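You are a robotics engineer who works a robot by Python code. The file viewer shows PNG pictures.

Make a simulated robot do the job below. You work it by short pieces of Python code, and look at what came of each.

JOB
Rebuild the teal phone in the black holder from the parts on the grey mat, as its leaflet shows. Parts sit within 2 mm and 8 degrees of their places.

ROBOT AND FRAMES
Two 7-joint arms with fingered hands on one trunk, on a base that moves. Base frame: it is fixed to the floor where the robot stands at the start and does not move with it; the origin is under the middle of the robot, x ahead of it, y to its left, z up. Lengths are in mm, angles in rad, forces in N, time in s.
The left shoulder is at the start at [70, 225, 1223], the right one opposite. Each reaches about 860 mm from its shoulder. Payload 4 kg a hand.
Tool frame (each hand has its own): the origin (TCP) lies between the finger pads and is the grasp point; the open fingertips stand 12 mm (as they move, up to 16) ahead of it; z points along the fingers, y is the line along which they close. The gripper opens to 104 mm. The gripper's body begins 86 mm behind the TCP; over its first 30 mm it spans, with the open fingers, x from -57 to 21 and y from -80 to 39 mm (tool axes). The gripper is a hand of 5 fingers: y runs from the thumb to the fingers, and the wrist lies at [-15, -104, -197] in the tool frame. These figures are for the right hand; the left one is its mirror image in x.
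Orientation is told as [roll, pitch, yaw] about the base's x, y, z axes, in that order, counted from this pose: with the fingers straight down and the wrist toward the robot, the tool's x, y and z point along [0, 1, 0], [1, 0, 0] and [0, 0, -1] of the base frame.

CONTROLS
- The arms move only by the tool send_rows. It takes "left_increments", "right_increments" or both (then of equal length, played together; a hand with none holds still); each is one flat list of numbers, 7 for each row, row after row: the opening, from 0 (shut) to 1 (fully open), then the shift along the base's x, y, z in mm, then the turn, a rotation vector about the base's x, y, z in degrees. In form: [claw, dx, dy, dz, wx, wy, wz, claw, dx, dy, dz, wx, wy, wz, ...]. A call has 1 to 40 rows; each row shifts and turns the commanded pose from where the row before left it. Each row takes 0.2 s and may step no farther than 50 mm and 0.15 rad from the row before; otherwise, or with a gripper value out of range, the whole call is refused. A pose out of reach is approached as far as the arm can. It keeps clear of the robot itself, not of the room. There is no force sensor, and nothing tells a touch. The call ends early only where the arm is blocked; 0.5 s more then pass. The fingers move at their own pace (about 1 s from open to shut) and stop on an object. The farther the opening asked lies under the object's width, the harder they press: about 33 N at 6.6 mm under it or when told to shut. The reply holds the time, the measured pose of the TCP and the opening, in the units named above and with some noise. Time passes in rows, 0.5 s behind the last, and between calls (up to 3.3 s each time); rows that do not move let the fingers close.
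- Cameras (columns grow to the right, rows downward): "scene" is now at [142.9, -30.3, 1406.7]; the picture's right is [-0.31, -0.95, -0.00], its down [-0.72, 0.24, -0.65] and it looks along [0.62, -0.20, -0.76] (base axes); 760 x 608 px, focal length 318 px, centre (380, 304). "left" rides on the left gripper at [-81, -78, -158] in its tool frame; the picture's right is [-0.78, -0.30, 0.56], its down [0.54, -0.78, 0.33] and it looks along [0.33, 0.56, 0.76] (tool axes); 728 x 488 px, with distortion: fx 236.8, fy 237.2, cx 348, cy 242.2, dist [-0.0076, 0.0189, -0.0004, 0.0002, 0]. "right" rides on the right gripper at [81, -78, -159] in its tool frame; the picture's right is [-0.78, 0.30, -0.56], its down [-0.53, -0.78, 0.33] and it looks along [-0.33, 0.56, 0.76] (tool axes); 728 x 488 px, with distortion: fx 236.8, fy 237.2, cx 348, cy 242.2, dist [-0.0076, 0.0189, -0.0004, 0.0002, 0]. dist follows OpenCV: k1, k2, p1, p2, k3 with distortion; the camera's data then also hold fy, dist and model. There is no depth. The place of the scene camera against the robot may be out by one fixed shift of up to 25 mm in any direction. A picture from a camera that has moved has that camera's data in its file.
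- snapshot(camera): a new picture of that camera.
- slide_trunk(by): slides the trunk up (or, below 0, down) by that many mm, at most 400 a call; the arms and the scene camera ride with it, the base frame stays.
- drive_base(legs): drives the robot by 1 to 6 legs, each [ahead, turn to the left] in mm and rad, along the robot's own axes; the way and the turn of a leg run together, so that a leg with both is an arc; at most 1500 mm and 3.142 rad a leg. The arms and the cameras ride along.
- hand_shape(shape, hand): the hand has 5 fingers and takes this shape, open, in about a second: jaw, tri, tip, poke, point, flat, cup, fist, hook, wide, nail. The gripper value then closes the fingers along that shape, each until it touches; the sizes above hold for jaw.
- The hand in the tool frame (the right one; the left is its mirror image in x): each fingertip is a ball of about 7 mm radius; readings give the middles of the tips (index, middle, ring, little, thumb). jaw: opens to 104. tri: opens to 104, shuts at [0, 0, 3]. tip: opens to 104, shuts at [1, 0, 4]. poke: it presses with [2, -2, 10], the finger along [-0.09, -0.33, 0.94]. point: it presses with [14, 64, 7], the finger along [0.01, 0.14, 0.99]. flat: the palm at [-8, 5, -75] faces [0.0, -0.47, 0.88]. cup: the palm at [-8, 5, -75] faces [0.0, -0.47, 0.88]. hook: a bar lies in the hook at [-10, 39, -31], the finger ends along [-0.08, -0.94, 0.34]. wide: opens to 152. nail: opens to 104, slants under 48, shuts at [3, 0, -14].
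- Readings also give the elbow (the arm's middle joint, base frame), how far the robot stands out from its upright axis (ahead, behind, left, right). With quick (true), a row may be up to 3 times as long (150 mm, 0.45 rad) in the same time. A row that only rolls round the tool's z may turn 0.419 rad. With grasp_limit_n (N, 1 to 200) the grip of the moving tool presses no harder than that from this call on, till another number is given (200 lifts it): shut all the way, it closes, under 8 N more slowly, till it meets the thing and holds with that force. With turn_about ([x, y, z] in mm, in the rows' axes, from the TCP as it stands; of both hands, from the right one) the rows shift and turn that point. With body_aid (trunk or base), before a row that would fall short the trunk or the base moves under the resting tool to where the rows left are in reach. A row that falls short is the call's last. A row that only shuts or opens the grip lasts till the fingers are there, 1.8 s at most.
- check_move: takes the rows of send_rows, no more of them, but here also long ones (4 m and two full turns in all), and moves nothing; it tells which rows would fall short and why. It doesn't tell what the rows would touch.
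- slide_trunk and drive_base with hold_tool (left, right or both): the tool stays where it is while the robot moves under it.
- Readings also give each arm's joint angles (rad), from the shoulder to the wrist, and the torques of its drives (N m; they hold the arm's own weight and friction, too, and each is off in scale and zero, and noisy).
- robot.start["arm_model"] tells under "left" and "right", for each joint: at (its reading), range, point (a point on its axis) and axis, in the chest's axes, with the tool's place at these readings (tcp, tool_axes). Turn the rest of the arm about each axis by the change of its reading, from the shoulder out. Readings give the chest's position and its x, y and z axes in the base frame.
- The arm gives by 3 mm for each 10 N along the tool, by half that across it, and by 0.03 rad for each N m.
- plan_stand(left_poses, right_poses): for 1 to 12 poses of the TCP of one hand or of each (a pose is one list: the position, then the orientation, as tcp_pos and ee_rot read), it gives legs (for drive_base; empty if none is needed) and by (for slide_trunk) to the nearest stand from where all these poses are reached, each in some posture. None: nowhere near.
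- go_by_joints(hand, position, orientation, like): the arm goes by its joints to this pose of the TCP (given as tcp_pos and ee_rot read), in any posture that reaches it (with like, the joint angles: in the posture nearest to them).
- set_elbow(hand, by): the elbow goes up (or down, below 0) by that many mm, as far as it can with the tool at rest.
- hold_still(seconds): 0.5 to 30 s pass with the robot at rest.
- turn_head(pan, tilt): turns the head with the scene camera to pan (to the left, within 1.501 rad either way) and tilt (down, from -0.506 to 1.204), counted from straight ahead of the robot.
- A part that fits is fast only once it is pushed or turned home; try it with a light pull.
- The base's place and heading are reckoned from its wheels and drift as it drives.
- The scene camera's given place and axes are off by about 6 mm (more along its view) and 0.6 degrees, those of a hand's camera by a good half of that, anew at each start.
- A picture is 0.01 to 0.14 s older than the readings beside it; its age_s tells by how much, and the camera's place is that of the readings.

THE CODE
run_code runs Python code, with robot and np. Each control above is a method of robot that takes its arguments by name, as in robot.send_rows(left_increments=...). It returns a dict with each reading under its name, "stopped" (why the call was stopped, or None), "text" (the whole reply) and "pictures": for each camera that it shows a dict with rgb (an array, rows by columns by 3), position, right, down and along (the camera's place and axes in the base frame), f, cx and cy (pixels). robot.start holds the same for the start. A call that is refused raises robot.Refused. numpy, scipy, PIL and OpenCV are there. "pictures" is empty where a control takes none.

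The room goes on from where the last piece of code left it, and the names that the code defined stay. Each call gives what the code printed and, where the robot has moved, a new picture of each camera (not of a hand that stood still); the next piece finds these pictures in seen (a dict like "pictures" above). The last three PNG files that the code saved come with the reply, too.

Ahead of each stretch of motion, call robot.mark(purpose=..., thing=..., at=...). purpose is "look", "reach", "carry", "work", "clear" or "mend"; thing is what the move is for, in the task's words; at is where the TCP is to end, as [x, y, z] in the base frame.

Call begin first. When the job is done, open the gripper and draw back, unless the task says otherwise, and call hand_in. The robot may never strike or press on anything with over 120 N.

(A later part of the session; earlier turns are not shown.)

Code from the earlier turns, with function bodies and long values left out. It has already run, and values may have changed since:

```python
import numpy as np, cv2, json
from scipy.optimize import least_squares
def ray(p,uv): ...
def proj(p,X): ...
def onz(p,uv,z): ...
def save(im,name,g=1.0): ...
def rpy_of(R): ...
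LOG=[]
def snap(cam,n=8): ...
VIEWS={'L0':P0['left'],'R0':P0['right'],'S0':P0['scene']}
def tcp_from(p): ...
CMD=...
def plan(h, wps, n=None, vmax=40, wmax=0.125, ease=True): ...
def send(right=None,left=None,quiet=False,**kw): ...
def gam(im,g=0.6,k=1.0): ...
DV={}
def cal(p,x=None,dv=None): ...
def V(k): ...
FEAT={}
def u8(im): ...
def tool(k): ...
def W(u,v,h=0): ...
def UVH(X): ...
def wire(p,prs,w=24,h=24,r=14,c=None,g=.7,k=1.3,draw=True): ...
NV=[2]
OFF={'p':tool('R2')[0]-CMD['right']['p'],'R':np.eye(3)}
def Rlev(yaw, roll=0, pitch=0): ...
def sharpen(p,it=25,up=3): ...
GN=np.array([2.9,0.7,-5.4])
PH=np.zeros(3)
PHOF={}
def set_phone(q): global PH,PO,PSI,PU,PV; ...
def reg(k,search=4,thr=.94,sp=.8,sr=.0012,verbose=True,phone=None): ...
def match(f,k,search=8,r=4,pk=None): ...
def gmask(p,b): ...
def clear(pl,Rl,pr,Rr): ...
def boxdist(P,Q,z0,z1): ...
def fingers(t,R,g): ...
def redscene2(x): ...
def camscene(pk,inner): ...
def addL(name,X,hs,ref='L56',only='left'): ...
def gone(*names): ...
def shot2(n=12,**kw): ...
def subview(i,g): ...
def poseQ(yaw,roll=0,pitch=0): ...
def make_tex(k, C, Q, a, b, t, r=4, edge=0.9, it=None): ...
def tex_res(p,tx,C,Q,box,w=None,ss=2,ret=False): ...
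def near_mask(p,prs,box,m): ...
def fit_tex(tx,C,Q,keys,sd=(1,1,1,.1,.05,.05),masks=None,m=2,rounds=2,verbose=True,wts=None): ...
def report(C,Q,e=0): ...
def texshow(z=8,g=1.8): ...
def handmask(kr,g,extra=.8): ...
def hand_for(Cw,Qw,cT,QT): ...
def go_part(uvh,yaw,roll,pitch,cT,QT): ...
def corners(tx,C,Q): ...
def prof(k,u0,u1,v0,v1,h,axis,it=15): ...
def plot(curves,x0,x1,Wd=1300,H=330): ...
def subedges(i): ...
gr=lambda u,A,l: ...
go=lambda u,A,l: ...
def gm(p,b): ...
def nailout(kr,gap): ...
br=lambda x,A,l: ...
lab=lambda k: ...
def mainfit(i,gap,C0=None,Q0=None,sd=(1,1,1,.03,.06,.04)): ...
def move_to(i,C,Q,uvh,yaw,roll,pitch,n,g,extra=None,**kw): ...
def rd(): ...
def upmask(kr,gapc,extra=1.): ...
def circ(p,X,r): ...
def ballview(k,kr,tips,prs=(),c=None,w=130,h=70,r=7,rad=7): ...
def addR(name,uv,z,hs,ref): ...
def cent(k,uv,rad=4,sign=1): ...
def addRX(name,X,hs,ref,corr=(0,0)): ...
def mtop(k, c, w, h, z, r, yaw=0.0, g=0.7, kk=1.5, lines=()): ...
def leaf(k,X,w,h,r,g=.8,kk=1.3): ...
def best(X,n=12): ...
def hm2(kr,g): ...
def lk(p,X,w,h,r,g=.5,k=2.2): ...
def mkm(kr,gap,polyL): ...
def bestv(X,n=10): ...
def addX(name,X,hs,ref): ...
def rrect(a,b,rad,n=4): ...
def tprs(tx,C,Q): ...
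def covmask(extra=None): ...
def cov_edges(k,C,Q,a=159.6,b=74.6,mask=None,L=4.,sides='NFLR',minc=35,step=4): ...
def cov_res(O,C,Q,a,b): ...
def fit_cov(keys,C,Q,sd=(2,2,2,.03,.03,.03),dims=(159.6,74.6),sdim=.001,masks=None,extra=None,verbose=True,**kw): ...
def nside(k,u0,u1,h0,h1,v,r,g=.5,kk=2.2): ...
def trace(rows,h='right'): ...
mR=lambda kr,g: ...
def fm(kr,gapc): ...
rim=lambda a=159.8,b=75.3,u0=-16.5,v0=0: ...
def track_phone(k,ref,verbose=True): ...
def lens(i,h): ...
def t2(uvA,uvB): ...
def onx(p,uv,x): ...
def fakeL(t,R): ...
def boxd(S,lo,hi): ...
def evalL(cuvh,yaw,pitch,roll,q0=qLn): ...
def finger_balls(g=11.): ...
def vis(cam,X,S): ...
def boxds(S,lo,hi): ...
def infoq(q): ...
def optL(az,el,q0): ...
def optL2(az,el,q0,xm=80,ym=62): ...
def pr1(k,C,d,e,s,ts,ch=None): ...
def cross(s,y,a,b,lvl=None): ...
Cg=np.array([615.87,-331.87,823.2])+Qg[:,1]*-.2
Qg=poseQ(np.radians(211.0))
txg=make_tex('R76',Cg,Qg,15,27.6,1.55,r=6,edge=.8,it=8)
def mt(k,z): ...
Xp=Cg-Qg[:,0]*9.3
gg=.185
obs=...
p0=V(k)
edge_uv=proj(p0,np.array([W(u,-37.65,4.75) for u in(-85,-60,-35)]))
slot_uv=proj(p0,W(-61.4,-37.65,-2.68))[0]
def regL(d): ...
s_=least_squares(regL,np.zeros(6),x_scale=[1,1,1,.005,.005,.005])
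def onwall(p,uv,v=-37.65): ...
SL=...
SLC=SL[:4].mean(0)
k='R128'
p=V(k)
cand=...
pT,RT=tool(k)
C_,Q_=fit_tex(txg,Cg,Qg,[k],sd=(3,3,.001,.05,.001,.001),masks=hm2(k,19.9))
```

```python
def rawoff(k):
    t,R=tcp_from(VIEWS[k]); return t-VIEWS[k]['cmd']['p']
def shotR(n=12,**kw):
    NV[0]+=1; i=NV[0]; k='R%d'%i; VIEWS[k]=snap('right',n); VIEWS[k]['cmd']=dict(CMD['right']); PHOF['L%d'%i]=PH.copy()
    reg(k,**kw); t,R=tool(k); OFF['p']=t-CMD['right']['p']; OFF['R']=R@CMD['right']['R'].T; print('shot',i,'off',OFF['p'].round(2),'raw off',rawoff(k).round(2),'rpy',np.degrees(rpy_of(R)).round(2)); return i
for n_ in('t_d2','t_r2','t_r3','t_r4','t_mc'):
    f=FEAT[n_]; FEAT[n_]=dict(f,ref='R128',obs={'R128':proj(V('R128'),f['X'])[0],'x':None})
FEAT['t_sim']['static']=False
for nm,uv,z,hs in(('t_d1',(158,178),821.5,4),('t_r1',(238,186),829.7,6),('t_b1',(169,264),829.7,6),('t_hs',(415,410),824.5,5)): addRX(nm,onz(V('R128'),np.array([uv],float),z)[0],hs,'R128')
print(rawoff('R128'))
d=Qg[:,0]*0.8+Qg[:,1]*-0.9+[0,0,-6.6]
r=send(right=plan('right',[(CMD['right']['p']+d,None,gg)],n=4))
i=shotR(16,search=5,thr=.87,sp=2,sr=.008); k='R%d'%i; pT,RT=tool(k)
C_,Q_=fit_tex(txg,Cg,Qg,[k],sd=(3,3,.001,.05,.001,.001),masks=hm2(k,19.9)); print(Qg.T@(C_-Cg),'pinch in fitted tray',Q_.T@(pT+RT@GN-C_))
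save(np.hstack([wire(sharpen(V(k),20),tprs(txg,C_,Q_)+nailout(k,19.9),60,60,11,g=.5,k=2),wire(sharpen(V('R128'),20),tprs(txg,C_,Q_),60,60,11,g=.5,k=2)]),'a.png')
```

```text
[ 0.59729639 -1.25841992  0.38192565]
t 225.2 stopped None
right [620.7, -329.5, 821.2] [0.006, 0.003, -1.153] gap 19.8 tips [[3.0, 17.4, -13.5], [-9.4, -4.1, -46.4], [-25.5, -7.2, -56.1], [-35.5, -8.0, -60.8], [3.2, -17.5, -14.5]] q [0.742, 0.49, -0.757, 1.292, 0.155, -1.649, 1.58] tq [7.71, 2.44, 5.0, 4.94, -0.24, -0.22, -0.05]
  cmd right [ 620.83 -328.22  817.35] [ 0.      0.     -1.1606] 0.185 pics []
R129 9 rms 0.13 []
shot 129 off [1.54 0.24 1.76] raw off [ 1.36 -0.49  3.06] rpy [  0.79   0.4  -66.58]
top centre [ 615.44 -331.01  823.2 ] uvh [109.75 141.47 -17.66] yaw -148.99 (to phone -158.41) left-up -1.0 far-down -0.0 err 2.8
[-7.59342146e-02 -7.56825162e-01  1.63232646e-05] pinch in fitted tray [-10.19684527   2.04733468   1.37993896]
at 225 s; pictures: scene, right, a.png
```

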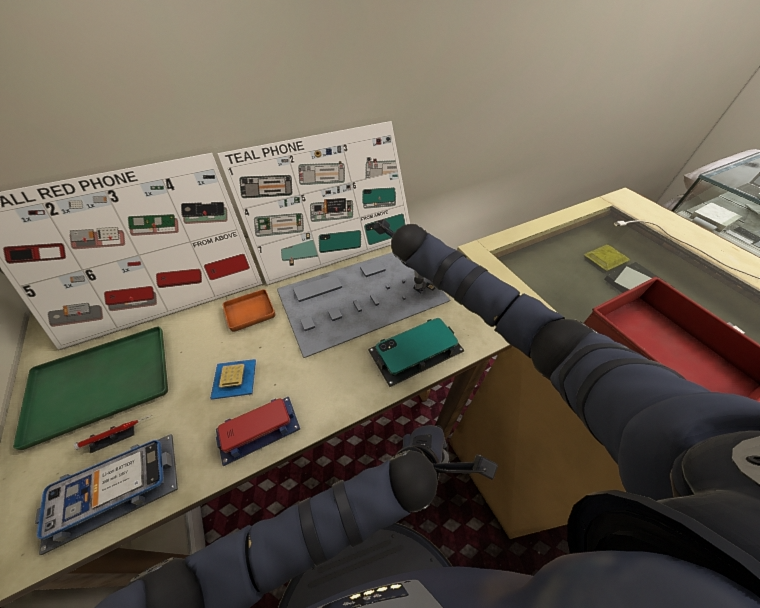

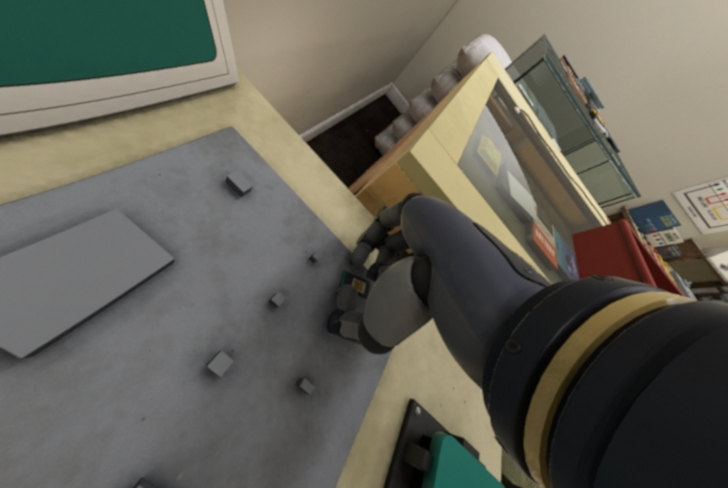

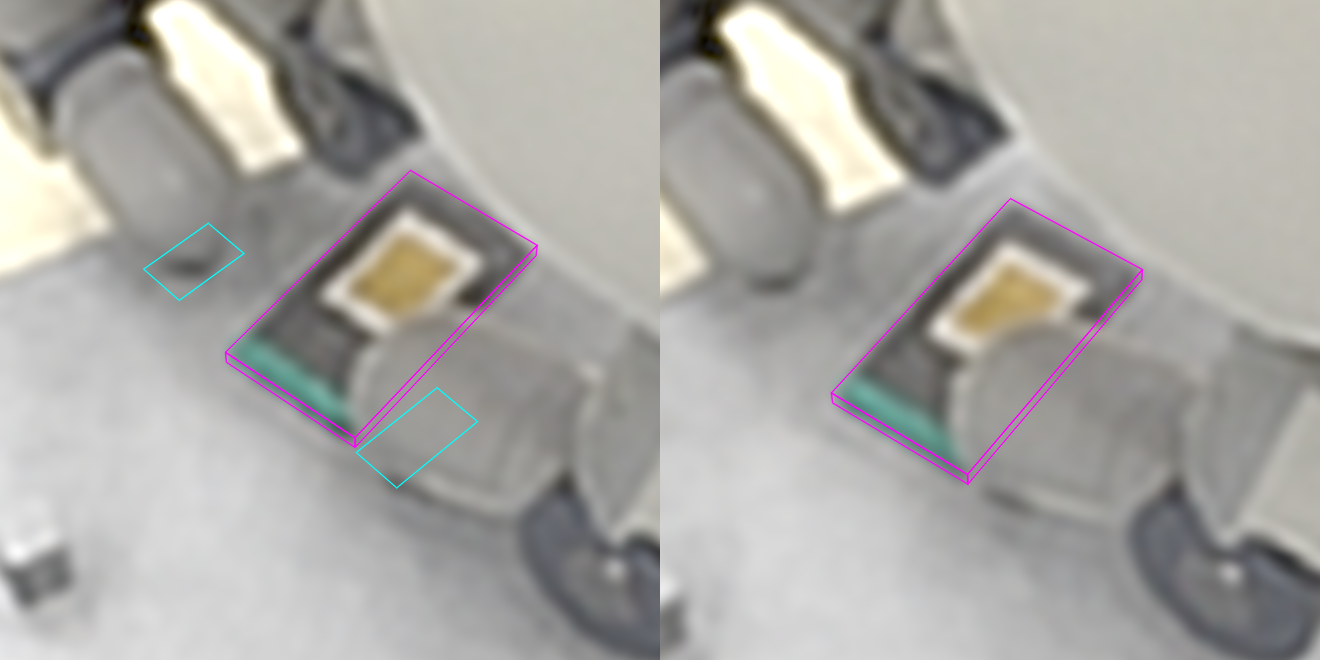

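```python
Cg1=(C_+Cg)/2+(C_-Cg)*.3; pin=pT+RT@GN; print(Qg.T@(pin-Cg1))
gg=.215; tgt=Cg1+Qg@np.array([-9.8,3.7,0]); d=tgt-pin; d[2]=0; print(d)
c=CMD['right']['p']; Rg2=Rlev(np.radians(-77),np.radians(-.5),np.radians(-.3)); pv=CMD['right']['R']@GN
p1=c+pv-Rg2@GN+d
robot.mark(purpose='mend', thing='SIM tray', at=[float(x) for x in p1+[0,0,.6]])
rows=plan('right',[(c+[0,0,4.6],None,.185),(p1+[0,0,5.2],Rg2,gg),(p1+[0,0,.6],Rg2,gg)],n=7)
r=send(right=rows)
i=shotR(16,search=5,thr=.87,sp=2,sr=.008); k='R%d'%i; pT,RT=tool(k); gap=r['right_finger_gap']
C_,Q_=fit_tex(txg,Cg,Qg,[k],sd=(3,3,.001,.05,.001,.001),masks=hm2(k,gap)); print(Qg.T@(C_-Cg),'pinch in fitted tray',Q_.T@(pT+RT@GN-C_))
save(np.hstack([wire(sharpen(V(k),20),tprs(txg,C_,Q_)+nailout(k,gap),60,60,11,g=.5,k=2),mtop(k,Xp,110,100,829.7,6.6,np.radians(31),.55,2)]),'a.png')
```

```text
[-10.2124041    1.91817622   1.34358929]
[ 0.56420778 -1.7397249   0.        ]
t 227.0 stopped None
right [621.4, -329.7, 818.4] [-0.006, -0.004, -1.344] gap 21.1 tips [[3.3, 18.8, -13.0], [-9.4, -4.1, -46.4], [-25.5, -7.2, -56.1], [-35.5, -8.0, -60.8], [1.5, -19.5, -14.7]] q [0.775, 0.419, -0.733, 1.185, 0.113, -1.74, 1.693] tq [9.5, 2.43, 5.47, 7.22, -0.69, -0.11, -0.04]
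  cmd right [ 621.31 -329.45  817.97] [-0.0087 -0.0052 -1.3439] 0.215 pics []
R130 8 rms 0.16 []
shot 130 off [ 1.03  0.33 -1.06] raw off [ 0.57 -0.04  0.  ] rpy [ 4.000e-02  5.000e-01 -7.743e+01]
top centre [ 615.57 -330.95  823.2 ] uvh [109.71 141.6  -17.66] yaw -149.01 (to phone -158.43) left-up -0.0 far-down 0.0 err 3.2
[-2.14238810e-01 -7.47058300e-01 -1.07473844e-05] pinch in fitted tray [-9.25250474  3.54998205 -0.89125237]
at 227 s; pictures: scene, right, a.png
```

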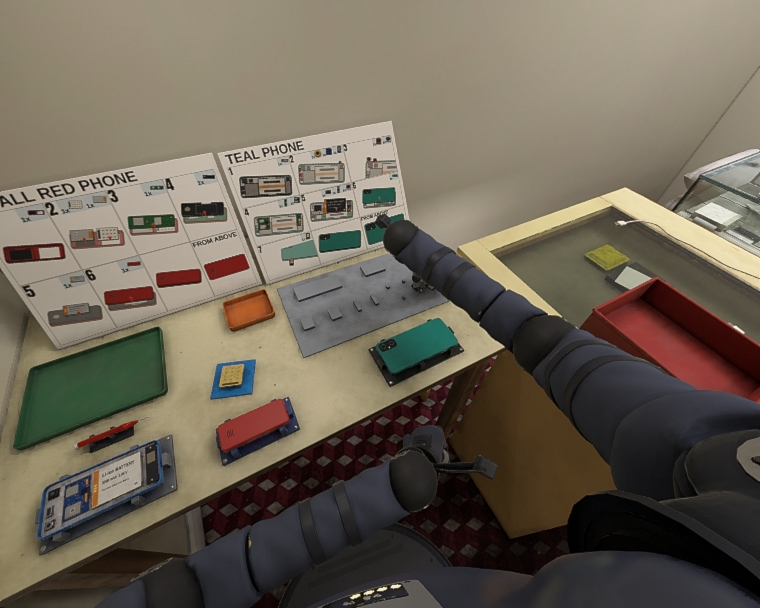

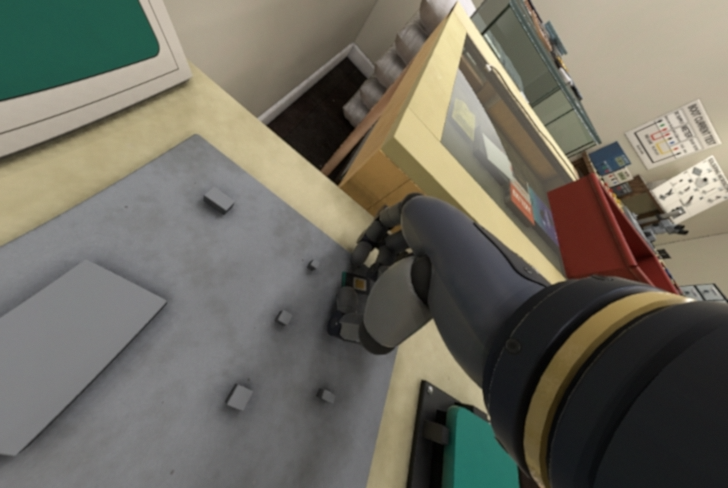

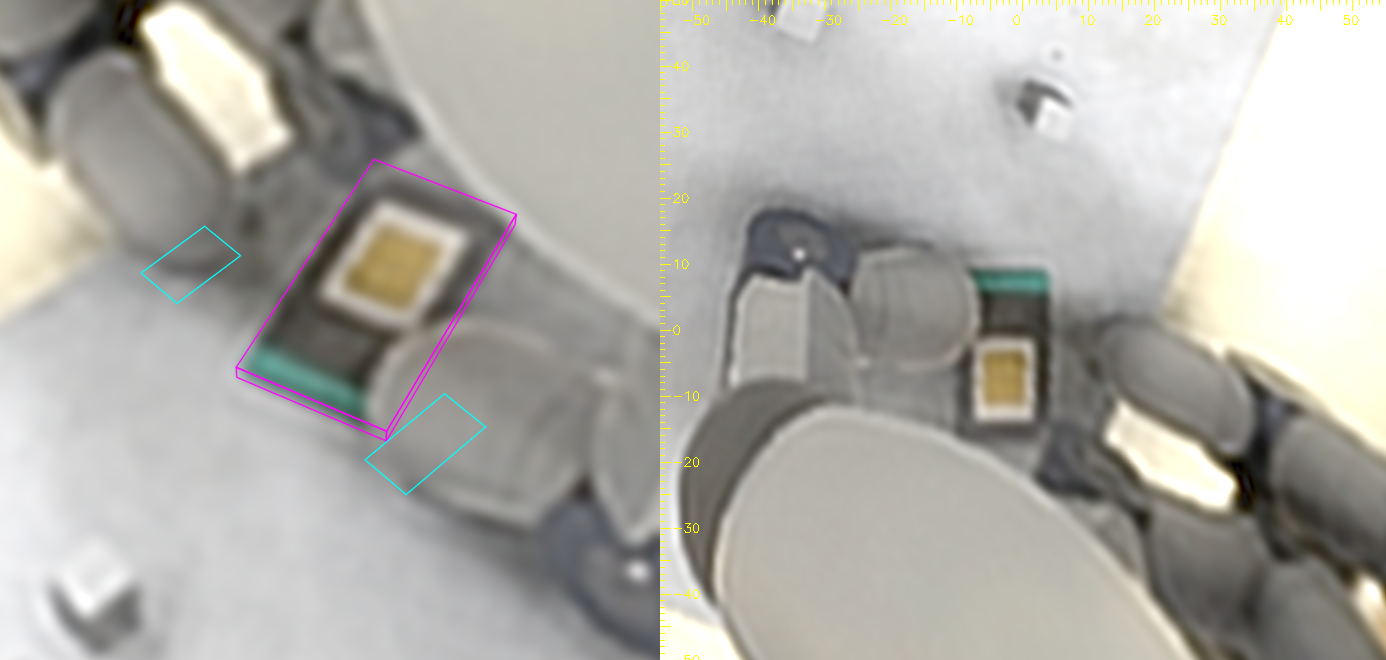

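```python
r=send(right=[[gg,0,0,-.8,0,0,0],[gg,0,0,-.7,0,0,0]])
i=shotR(24,search=5,thr=.87,sp=2,sr=.008); k='R%d'%i; pT,RT=tool(k); gap=r['right_finger_gap']
C_,Q_=fit_tex(txg,Cg,Qg,[k],sd=(3,3,.001,.05,.001,.001),masks=hm2(k,gap)); print(Qg.T@(C_-Cg),'pinch in fitted tray',Q_.T@(pT+RT@GN-C_))
def tq(n=12):
    a=[robot.snapshot(camera='right') for _ in range(n)]
    return np.mean([x['right_joint torques'] for x in a],0).round(2) if 'right_joint torques' in a[0] else list(a[0].keys())
print(tq())
```

```text
t 227.6 stopped None
right [622.3, -330.9, 818.5] [-0.006, -0.004, -1.344] gap 21.4 tips [[2.8, 19.1, -14.4], [-9.4, -4.1, -46.4], [-25.5, -7.2, -56.1], [-35.5, -8.0, -60.8], [1.5, -19.5, -14.7]] q [0.775, 0.419, -0.733, 1.182, 0.112, -1.737, 1.693] tq [8.62, 2.09, 5.45, 6.72, -0.42, -0.08, 0.04]
  cmd right [ 621.31 -329.45  816.47] [-0.0087 -0.0052 -1.3439] 0.215 pics []
R131 8 rms 0.15 []
shot 131 off [ 1.   -0.05 -0.53] raw off [ 1.17 -1.59  0.55] rpy [  0.12   0.5  -77.42]
top centre [ 615.55 -330.83  823.2 ] uvh [109.59 141.6  -17.66] yaw -149.01 (to phone -158.43) left-up 0.2 far-down 0.0 err 3.0
[-2.59796387e-01 -8.58068605e-01  4.05408912e-06] pinch in fitted tray [-8.98249085  3.96255111 -1.87580598]
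['stopped', 'text', 'taken', 'pictures']
at 228 s; pictures: scene
```

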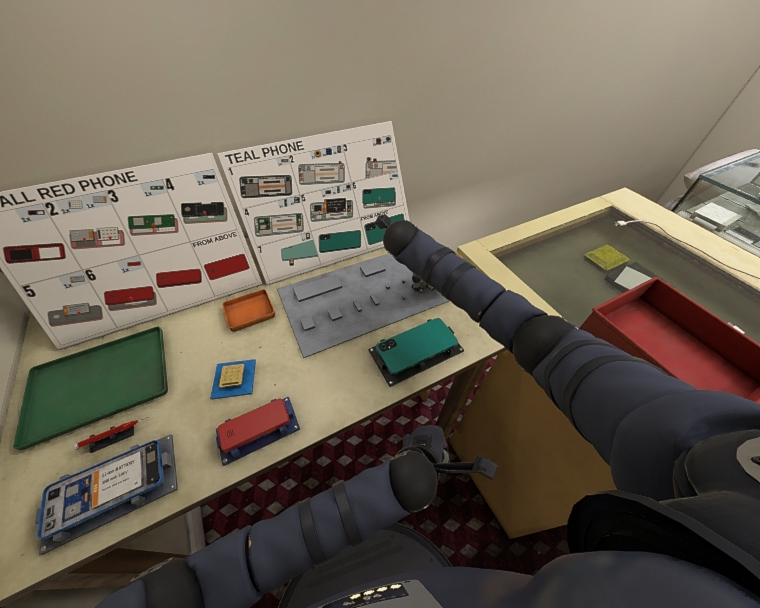

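```python
gg=.06
robot.mark(purpose='reach', thing='SIM tray', at=[float(x) for x in CMD['right']['p']])
rows=[[.18,0,0,0,0,0,0],[.15,0,0,0,0,0,0],[.12,0,0,0,0,0,0],[.09,0,0,0,0,0,0],[gg,0,0,0,0,0,0]]
r=send(right=rows,grasp_limit_n=5)
i=shotR(16,search=5,thr=.87,sp=2,sr=.008); k='R%d'%i; pT,RT=tool(k); gap=r['right_finger_gap']
rs=[]
for y0 in(-4,-12):
    Q0_=poseQ(np.radians(211+y0)); C_,Q_=fit_tex(txg,pT+RT@GN+Q0_[:,0]*9.3+[0,0,1.8],Q0_,[k],sd=(3,3,.3,.15,.02,.02),masks=hm2(k,gap))
print('pinch in fitted tray',Q_.T@(pT+RT@GN-C_),'rel yaw',np.degrees(np.arctan2(Q_[1,0],Q_[0,0])-rpy_of(RT)[2])%360-270)
save(np.hstack([wire(sharpen(V(k),20),tprs(txg,C_,Q_)+nailout(k,gap),60,60,11,g=.5,k=2),mtop(k,Xp,60,60,823.2,11,np.radians(31),.55,2)]),'a.png')
```

```text
t 229.3 stopped None
right [622.4, -330.8, 818.0] [-0.006, -0.004, -1.344] gap 8.1 tips [[4.5, 8.9, -14.9], [-9.4, -3.3, -57.3], [-25.5, -4.6, -64.5], [-36.1, -5.4, -68.7], [3.0, -9.5, -16.9]] q [0.775, 0.419, -0.733, 1.18, 0.112, -1.735, 1.693] tq [9.76, 2.45, 5.35, 7.35, -0.54, -0.22, 0.03]
  cmd right [ 621.31 -329.45  816.47] [-0.0087 -0.0052 -1.3439] 0.06 pics []
R132 8 rms 0.17 [('t_d1', [-0.5, -0.0])]
shot 132 off [ 1.09  0.03 -1.09] raw off [ 1.28 -1.49  0.03] rpy [ 5.000e-02  5.900e-01 -7.743e+01]
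top centre [ 615.27 -332.41  822.51] uvh [111.1  141.07 -18.35] yaw -153.56 (to phone -162.98) left-up 4.6 far-down 3.0 err 5.6
top centre [ 615.3  -332.44  822.49] uvh [111.14 141.09 -18.38] yaw -154.16 (to phone -163.58) left-up 3.9 far-down 2.7 err 5.7
pinch in fitted tray [-10.25588676   1.62774721  -2.30424691] rel yaw 13.271024575830666
at 229 s; pictures: scene, right, a.png
```

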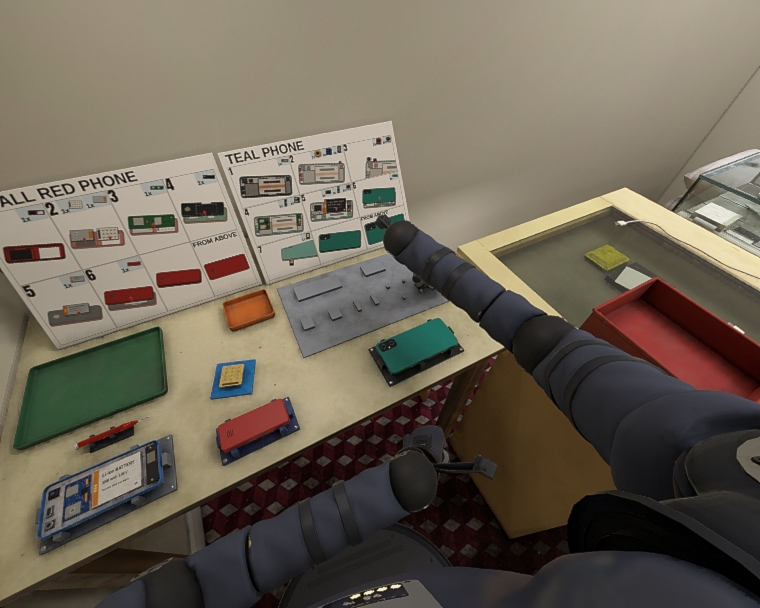

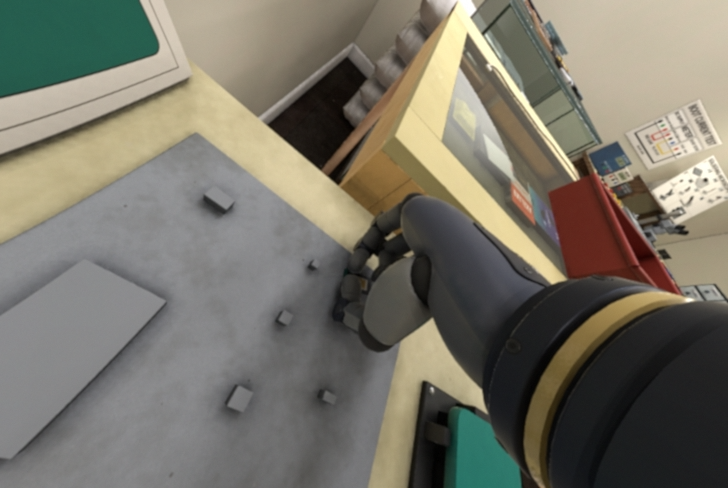

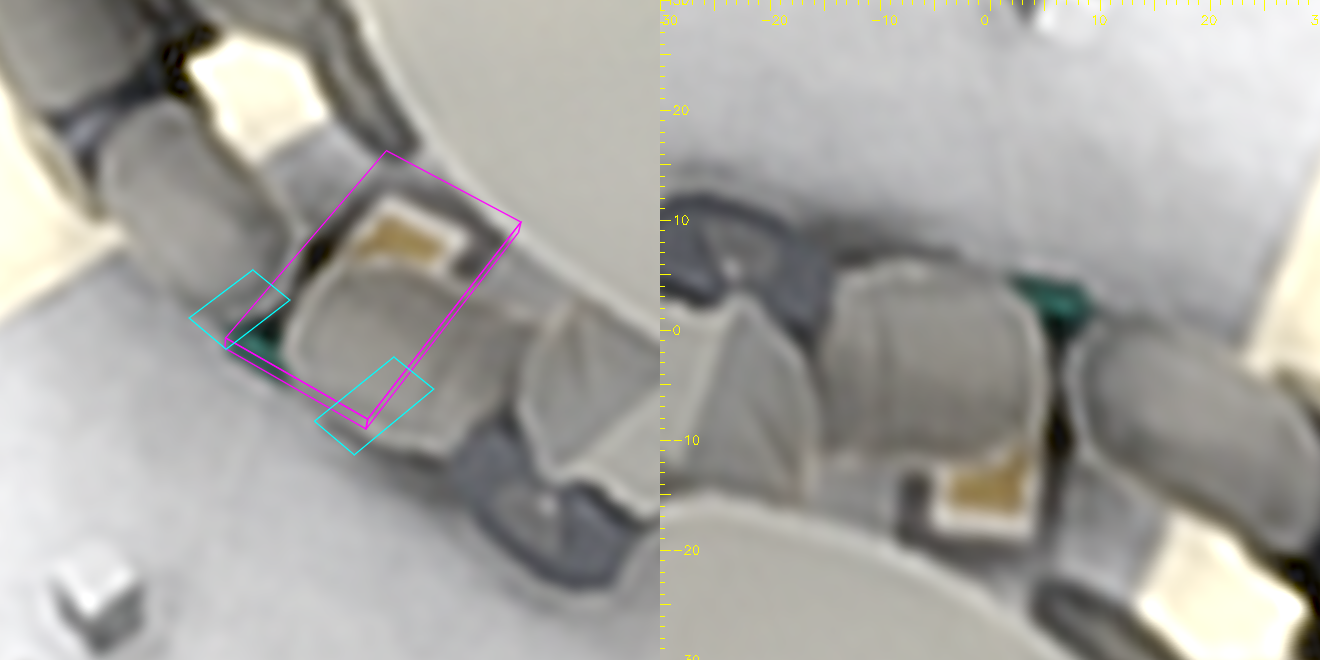

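```python
robot.mark(purpose='carry', thing='SIM tray', at=[float(x) for x in CMD['right']['p']+[0,0,6]])
r=send(right=[[gg,0,0,2.5,0,0,0],[gg,0,0,3.5,0,0,0]])
i=shotR(16,search=5,thr=.87,sp=2,sr=.008); k='R%d'%i; pT,RT=tool(k); gap=r['right_finger_gap']
def rawcrop(k,x0=325,y0=250,w=64,h=64,z=10): return cv2.resize(u8(gam(np.clip(sharpen(V(k),20)['rgb'][y0:y0+h,x0:x0+w],0,255),.5,2)),None,fx=z,fy=z,interpolation=cv2.INTER_CUBIC)
save(np.hstack([rawcrop('R132'),rawcrop(k)]),'a.png')
save(np.hstack([mtop('R132',Xp,60,60,823.2,11,np.radians(31),.55,2),mtop(k,Xp,60,60,823.2,11,np.radians(31),.55,2)]),'b.png')
```

```text
t 230.2 stopped None
right [621.5, -330.8, 822.7] [-0.006, -0.004, -1.343] gap 5.8 tips [[3.3, 10.8, -13.2], [-8.7, -3.9, -46.6], [-24.5, -7.6, -54.9], [-36.1, -8.3, -61.9], [2.1, -10.6, -15.7]] q [0.778, 0.421, -0.73, 1.192, 0.113, -1.747, 1.688] tq [9.93, 2.68, 5.55, 7.05, -0.67, -0.25, 0.02]
  cmd right [ 621.31 -329.45  822.47] [-0.0087 -0.0052 -1.3439] 0.06 pics []
R133 8 rms 0.17 []
shot 133 off [ 1.29 -0.17 -1.92] raw off [ 1.98 -0.72 -1.38] rpy [-1.000e-02  4.300e-01 -7.737e+01]
at 230 s; pictures: scene, right, a.png, b.png
```

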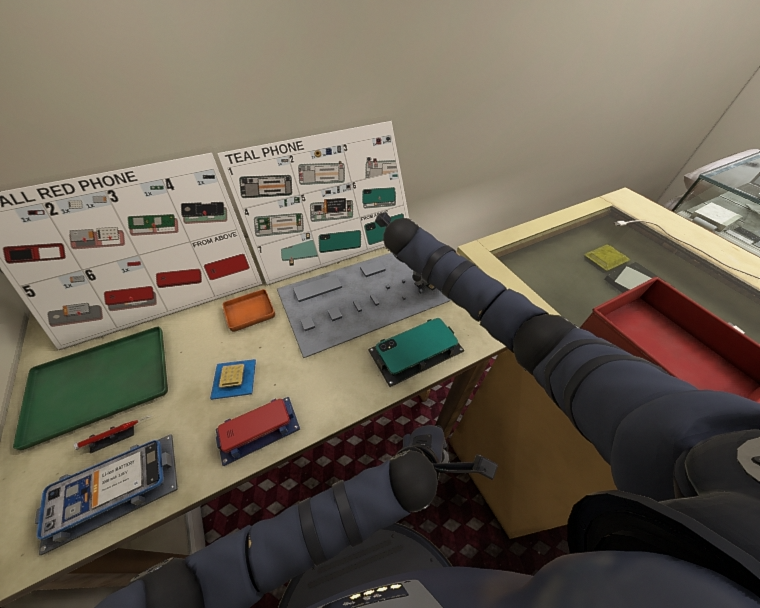

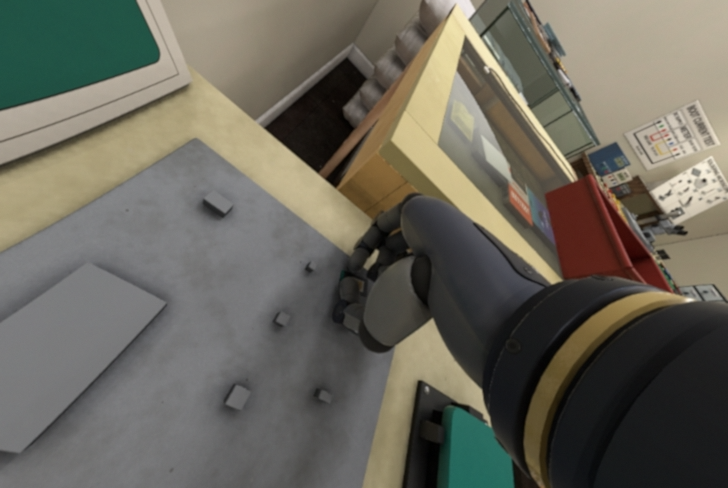

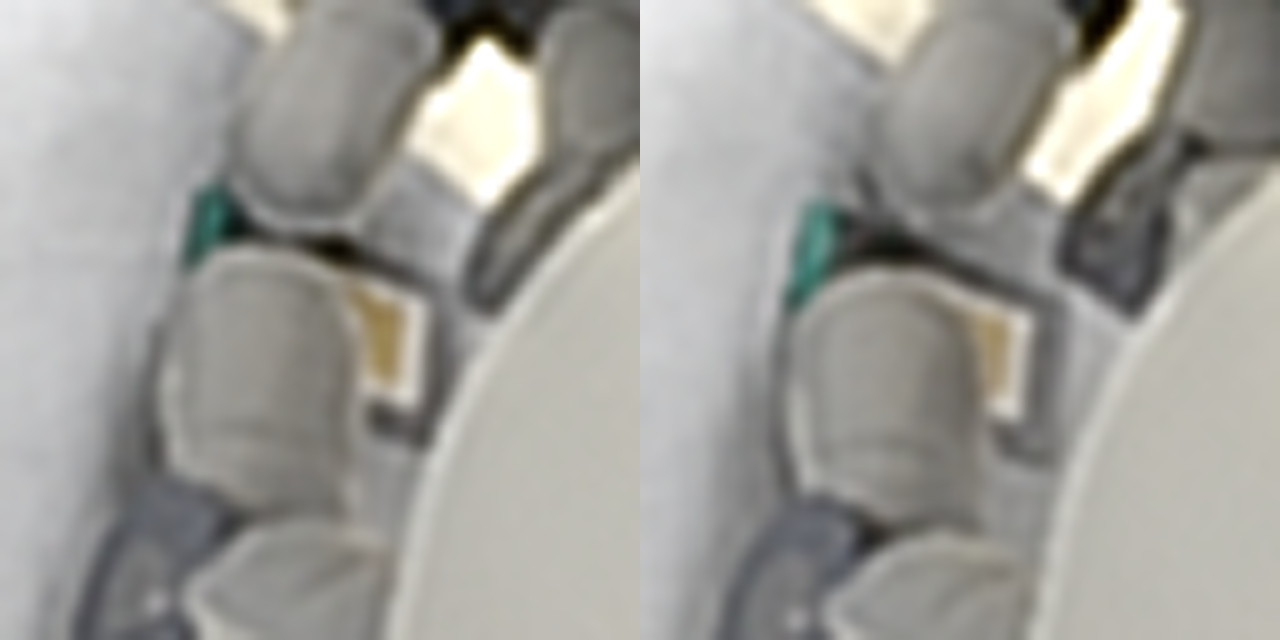

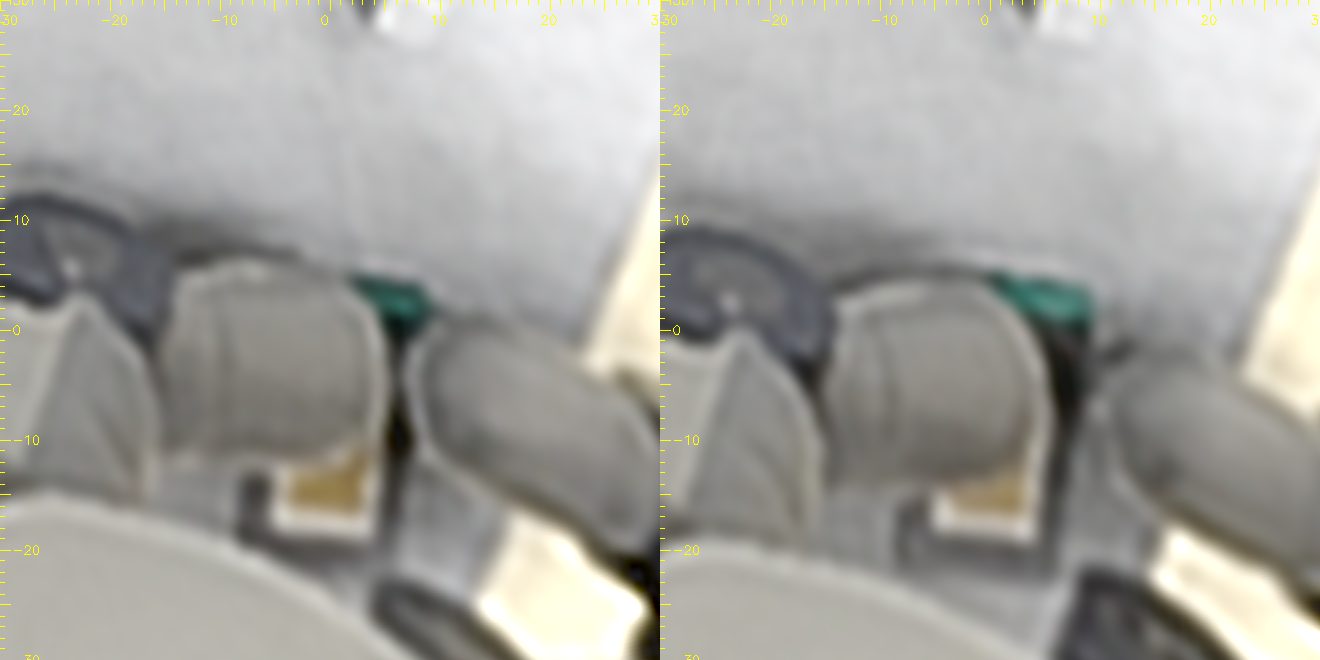

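```python
print(len(LOG),LOG[-1].keys())
for j,e in enumerate(LOG):
    c=e.get('cmd_right')
    if c is None: continue
    if 560<c['p'][0]<640 and -170<c['p'][1]<-100 and c['p'][2]<835:
        print(j,{k_:(np.round(v,2).tolist() if isinstance(v,(list,np.ndarray)) else v) for k_,v in e.items() if k_ in('t','time_s','right_tcp_pos','right_finger_gap','pos','gap')},'cmd',c['p'].round(2),np.degrees(rpy_of(c['R'])).round(1),round(c['g'],3),[e['right_fingertips'][n] for n in(0,4)] if 'right_fingertips' in e else '')
for k in VIEWS:
    if k[0]=='R' and 'cmd' in VIEWS[k] and k in DV:
        c=VIEWS[k]['cmd']
        if 560<c['p'][0]<640 and -170<c['p'][1]<-100 and c['p'][2]<835: t,R=tool(k); print(k,'nail z',(t+R@GN)[2].round(2),'off',(t-c['p']).round(2),c['g'])
```

```text
137 dict_keys(['stopped', 'text', 'time_s', 'left_tcp_pos', 'left_ee_rot', 'left_finger_gap', 'left_shape', 'left_fingertips', 'left_joint angles', 'left_joint torques', 'left_elbow', 'right_tcp_pos', 'right_ee_rot', 'right_finger_gap', 'right_shape', 'right_fingertips', 'right_joint angles', 'right_joint torques', 'right_elbow', "right joints allow a turn about the tool's z of", 'trunk travel left (down, up)', 'robot x, y, heading', 'stands out', 'chest position', 'chest axes', 'head pan, tilt', 'cmd_right'])
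at 230 s; pictures: none, as the robot has not moved
```

```python
for j,e in enumerate(LOG):
    c=e.get('cmd_right')
    if c is None or c['p'][0]<540 or c['p'][2]>829: continue
    print(j,e['time_s'],'cmd',c['p'].round(1),np.degrees(rpy_of(c['R'])).round(1),round(c['g'],3),'z',e['right_tcp_pos'][2],'gap',e['right_finger_gap'],[e['right_fingertips'][n] for n in(0,4)])
for k in VIEWS:
    if k[0]=='R' and 'cmd' in VIEWS[k] and k in DV:
        c=VIEWS[k]['cmd']
        if c['p'][0]>540 and c['p'][2]<822: t,R=tool(k); print(k,'nail z',(t+R@GN).round(2),'off',(t-c['p']).round(2),c['g'])
```

```text
3 8.1 cmd [ 604.7 -303.1  825. ] [0.  0.  9.5] 0.192 z 823.7 gap 20.6 [[2.9, 16.6, -13.5], [1.6, -18.8, -14.7]]
4 10.3 cmd [ 604.2 -304.5  826. ] [0.  0.  9.5] 0.1 z 826.1 gap 11.5 [[3.2, 11.7, -13.1], [2.1, -13.0, -15.0]]
5 12.7 cmd [ 603.  -304.7  827.7] [0.  0.  9.5] 0.0 z 826.5 gap 4.6 [[3.7, 7.7, -14.7], [2.7, -10.5, -16.5]]
11 20.8 cmd [ 595.9 -257.1  826.9] [0.  0.  1.4] 0.15 z 826.4 gap 15.7 [[2.1, 15.2, -12.8], [3.6, -16.7, -14.8]]
12 22.7 cmd [ 596.  -257.4  826.4] [0.  0.  1.4] 0.0 z 827.4 gap 8.4 [[4.2, 11.1, -12.6], [2.5, -11.8, -15.0]]
26 40.0 cmd [ 653.8 -317.7  826.9] [0.  0.  6.4] 0.095 z 826.4 gap 11.4 [[2.9, 13.3, -14.0], [2.1, -13.2, -14.8]]
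27 41.2 cmd [ 653.8 -317.5  826.3] [0.  0.  6.4] 0.062 z 826.6 gap 7.2 [[4.0, 11.4, -14.2], [1.7, -10.8, -15.1]]
28 42.3 cmd [ 653.8 -317.5  826.3] [0.  0.  6.4] 0.024 z 826.6 gap 4.2 [[4.2, 8.7, -13.5], [2.1, -9.9, -15.0]]
40 59.2 cmd [ 647.8 -276.3  826.5] [-0.  -5.   6.4] 0.12 z 826.3 gap 12.9 [[3.0, 14.2, -12.7], [2.2, -13.8, -13.5]]
41 60.9 cmd [ 647.8 -275.9  826.9] [-0.  -5.   6.4] 0.04 z 827.4 gap 7.1 [[2.3, 10.0, -14.0], [1.6, -11.5, -15.9]]
50 72.6 cmd [ 641.3 -232.3  827.1] [ 0.  -5.   6.6] 0.18 z 827.3 gap 18.2 [[2.9, 16.7, -14.1], [2.4, -17.2, -13.9]]
51 74.5 cmd [ 641.5 -232.4  827.1] [ 0.  -5.   6.6] 0.075 z 827.8 gap 10.8 [[2.8, 11.6, -14.9], [1.9, -13.7, -14.7]]
66 97.3 cmd [617.8 -35.3 816.7] [ -0.  -0. 105.] 0.25 z 818.0 gap 27.7 [[2.3, 20.2, -14.6], [3.2, -22.1, -15.0]]
67 98.9 cmd [617.8 -36.  816.3] [ -0.  -0. 105.] 0.1 z 817.6 gap 13.1 [[3.3, 12.5, -13.9], [2.2, -13.5, -15.9]]
68 100.0 cmd [617.8 -36.  828.3] [ -0.  -0. 105.] 0.07 z 829.2 gap 11.3 [[3.7, 11.6, -13.9], [2.8, -12.3, -15.4]]
78 124.6 cmd [ 721.8 -304.2  826.8] [ 0.  0. 31.] 0.415 z 826.7 gap 42.9 [[2.0, 27.8, -14.4], [1.0, -29.2, -14.7]]
79 126.1 cmd [ 722.1 -303.9  826.5] [ 0.  0. 31.] 0.305 z 826.2 gap 33.4 [[1.7, 22.8, -14.4], [1.3, -24.7, -14.4]]
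106 169.6 cmd [ 613.2 -183.2  826. ] [-0.   0.  94.7] 0.24 z 825.9 gap 25.2 [[2.1, 20.7, -12.9], [2.8, -19.0, -15.1]]
107 172.3 cmd [ 613.5 -183.4  825.5] [-0.   0.  94.7] 0.06 z 825.7 gap 11.5 [[3.0, 12.3, -13.6], [3.1, -14.2, -15.1]]
116 187.9 cmd [595.3 -88.1 825.4] [-0.   0.  95.7] 0.45 z 826.4 gap 44.5 [[0.7, 30.6, -14.0], [0.9, -31.0, -13.7]]
117 190.2 cmd [595.7 -88.4 825.1] [-0.   0.  95.7] 0.28 z 826.2 gap 32.4 [[1.9, 23.4, -13.8], [1.1, -25.6, -15.2]]
131 224.4 cmd [ 622.  -328.6  824. ] [  0.    0.  -66.5] 0.185 z 823.1 gap 19.9 [[3.0, 17.4, -13.5], [2.6, -18.5, -14.6]]
132 225.2 cmd [ 620.8 -328.2  817.3] [  0.    0.  -66.5] 0.185 z 821.2 gap 19.8 [[3.0, 17.4, -13.5], [3.2, -17.5, -14.5]]
133 227.0 cmd [ 621.3 -329.5  818. ] [ -0.5  -0.3 -77. ] 0.215 z 818.4 gap 21.1 [[3.3, 18.8, -13.0], [1.5, -19.5, -14.7]]
134 227.6 cmd [ 621.3 -329.5  816.5] [ -0.5  -0.3 -77. ] 0.215 z 818.5 gap 21.4 [[2.8, 19.1, -14.4], [1.5, -19.5, -14.7]]
135 229.3 cmd [ 621.3 -329.5  816.5] [ -0.5  -0.3 -77. ] 0.06 z 818.0 gap 8.1 [[4.5, 8.9, -14.9], [3.0, -9.5, -16.9]]
136 230.2 cmd [ 621.3 -329.5  822.5] [ -0.5  -0.3 -77. ] 0.06 z 822.7 gap 5.8 [[3.3, 10.8, -13.2], [2.1, -10.6, -15.7]]
R63 nail z [614.37 -37.3  821.98] off [-0.46 -1.9  -0.13] 0.25
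R64 nail z [614.44 -38.24 821.22] off [-0.38 -2.15 -0.49] 0.1
R129 nail z [ 625.25 -327.53  824.54] off [1.54 0.24 1.76] 0.185
R130 nail z [ 625.33 -329.23  822.31] off [ 1.03  0.33 -1.06] 0.215
R131 nail z [ 625.29 -329.61  821.34] off [ 1.   -0.05 -0.53] 0.215
R132 nail z [ 625.39 -329.54  820.78] off [ 1.09  0.03 -1.09] 0.06
at 230 s; pictures: none, as the robot has not moved
```

```python
gg=.2
robot.mark(purpose='mend', thing='SIM tray', at=[float(x) for x in CMD['right']['p']])
r=send(right=[[.13,0,0,0,0,0,0],[gg,0,0,0,0,0,0]])
i=shotR(20,search=5,thr=.87,sp=2,sr=.008); k='R%d'%i; pT,RT=tool(k); gap=r['right_finger_gap']
Q0_=poseQ(np.radians(203)); Cg2,Qg2=fit_tex(txg,np.array([615.3,-332,823.2]),Q0_,[k],sd=(3,3,.001,.15,.0001,.0001),masks=hm2(k,gap))
print('pinch in fitted tray',Qg2.T@(pT+RT@GN-Cg2),'rel yaw',np.degrees(np.arctan2(Qg2[1,0],Qg2[0,0])-rpy_of(RT)[2])%360-270)
save(np.hstack([wire(sharpen(V(k),20),tprs(txg,Cg2,Qg2)+nailout(k,gap),60,60,11,g=.5,k=2),mtop(k,Xp,60,60,823.2,11,np.radians(31),.55,2)]),'a.png')
```

```text
t 231.1 stopped None
right [621.4, -330.8, 822.6] [-0.006, -0.004, -1.344] gap 20.1 tips [[2.3, 18.2, -13.0], [-8.7, -3.9, -46.6], [-24.5, -6.9, -54.9], [-37.2, -7.9, -62.0], [2.4, -18.5, -14.5]] q [0.778, 0.421, -0.73, 1.192, 0.113, -1.747, 1.688] tq [9.85, 2.49, 5.41, 7.52, -0.62, -0.22, 0.05]
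  cmd right [ 621.31 -329.45  822.47] [-0.0087 -0.0052 -1.3439] 0.2 pics []
R134 8 rms 0.16 []
shot 134 off [ 1.27 -0.24 -2.04] raw off [ 1.91 -0.74 -1.44] rpy [-1.000e-02  4.500e-01 -7.736e+01]
top centre [ 616.14 -332.22  823.2 ] uvh [111.05 141.96 -17.66] yaw -157.00 (to phone -166.42) left-up -1.5 far-down 0.0 err 3.4
pinch in fitted tray [-9.62960733  1.37774702  2.6624067 ] rel yaw 10.357500703952496
at 231 s; pictures: scene, right, a.png
```

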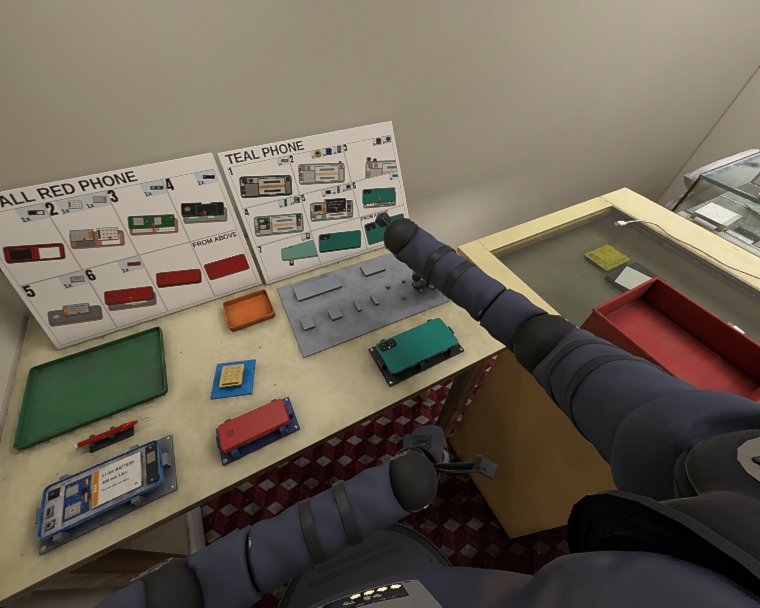

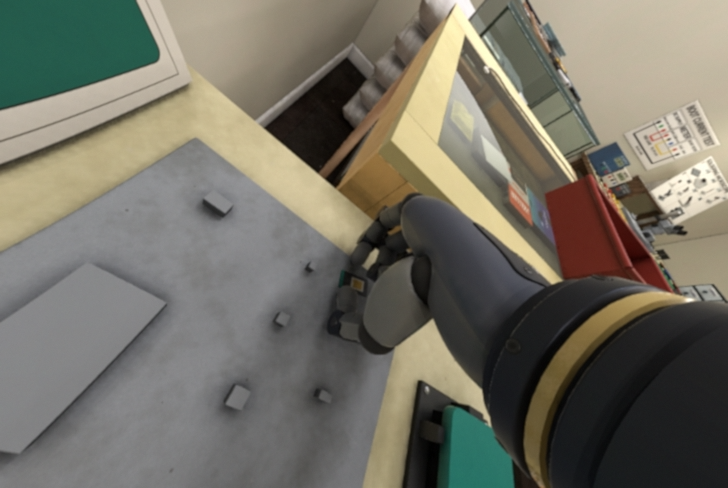

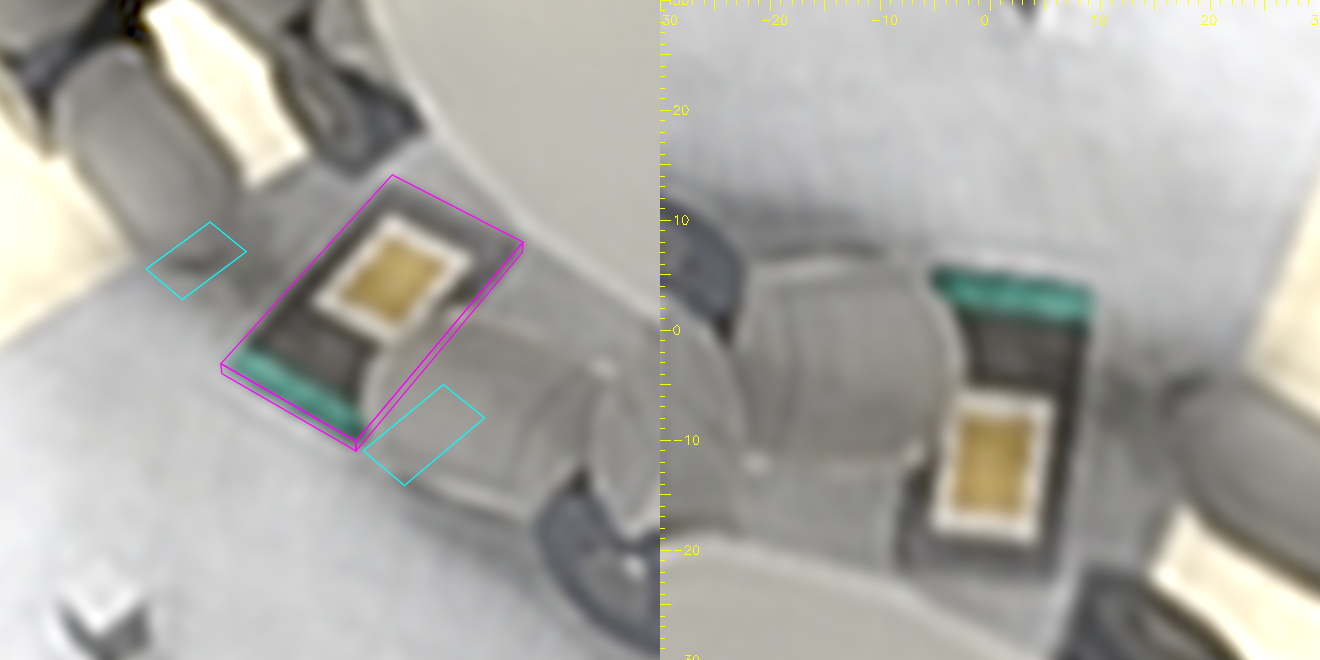

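```python
i=shotR(12,search=5,thr=.87,sp=2,sr=.008); k='R%d'%i
p=V(k); 
im=u8(gam(np.clip(p['rgb'],0,255),.5,2)); save(cv2.resize(im,None,fx=1.6,fy=1.6,interpolation=cv2.INTER_CUBIC),'a.png')
save(rawcrop(k,310,240,90,90,9),'b.png')
t,R=tool(k); print(t, Qg2.T@(t+R@GN-Cg2))
print({a:(b.shape if hasattr(b,'shape') else b) for a,b in txg.items()} if isinstance(txg,dict) else type(txg))
```

```text
R135 8 rms 0.16 []
shot 135 off [ 1.27 -0.24 -2.04] raw off [ 1.91 -0.74 -1.44] rpy [-1.000e-02  4.500e-01 -7.736e+01]
[ 622.57498101 -329.697598    820.43212101] [-9.62899079  1.3785384   2.66364211]
{'T': (165, 90, 3), 'a': 15, 'b': 27.6, 't': 1.55, 'r': 6}
at 231 s; pictures: a.png, b.png
```

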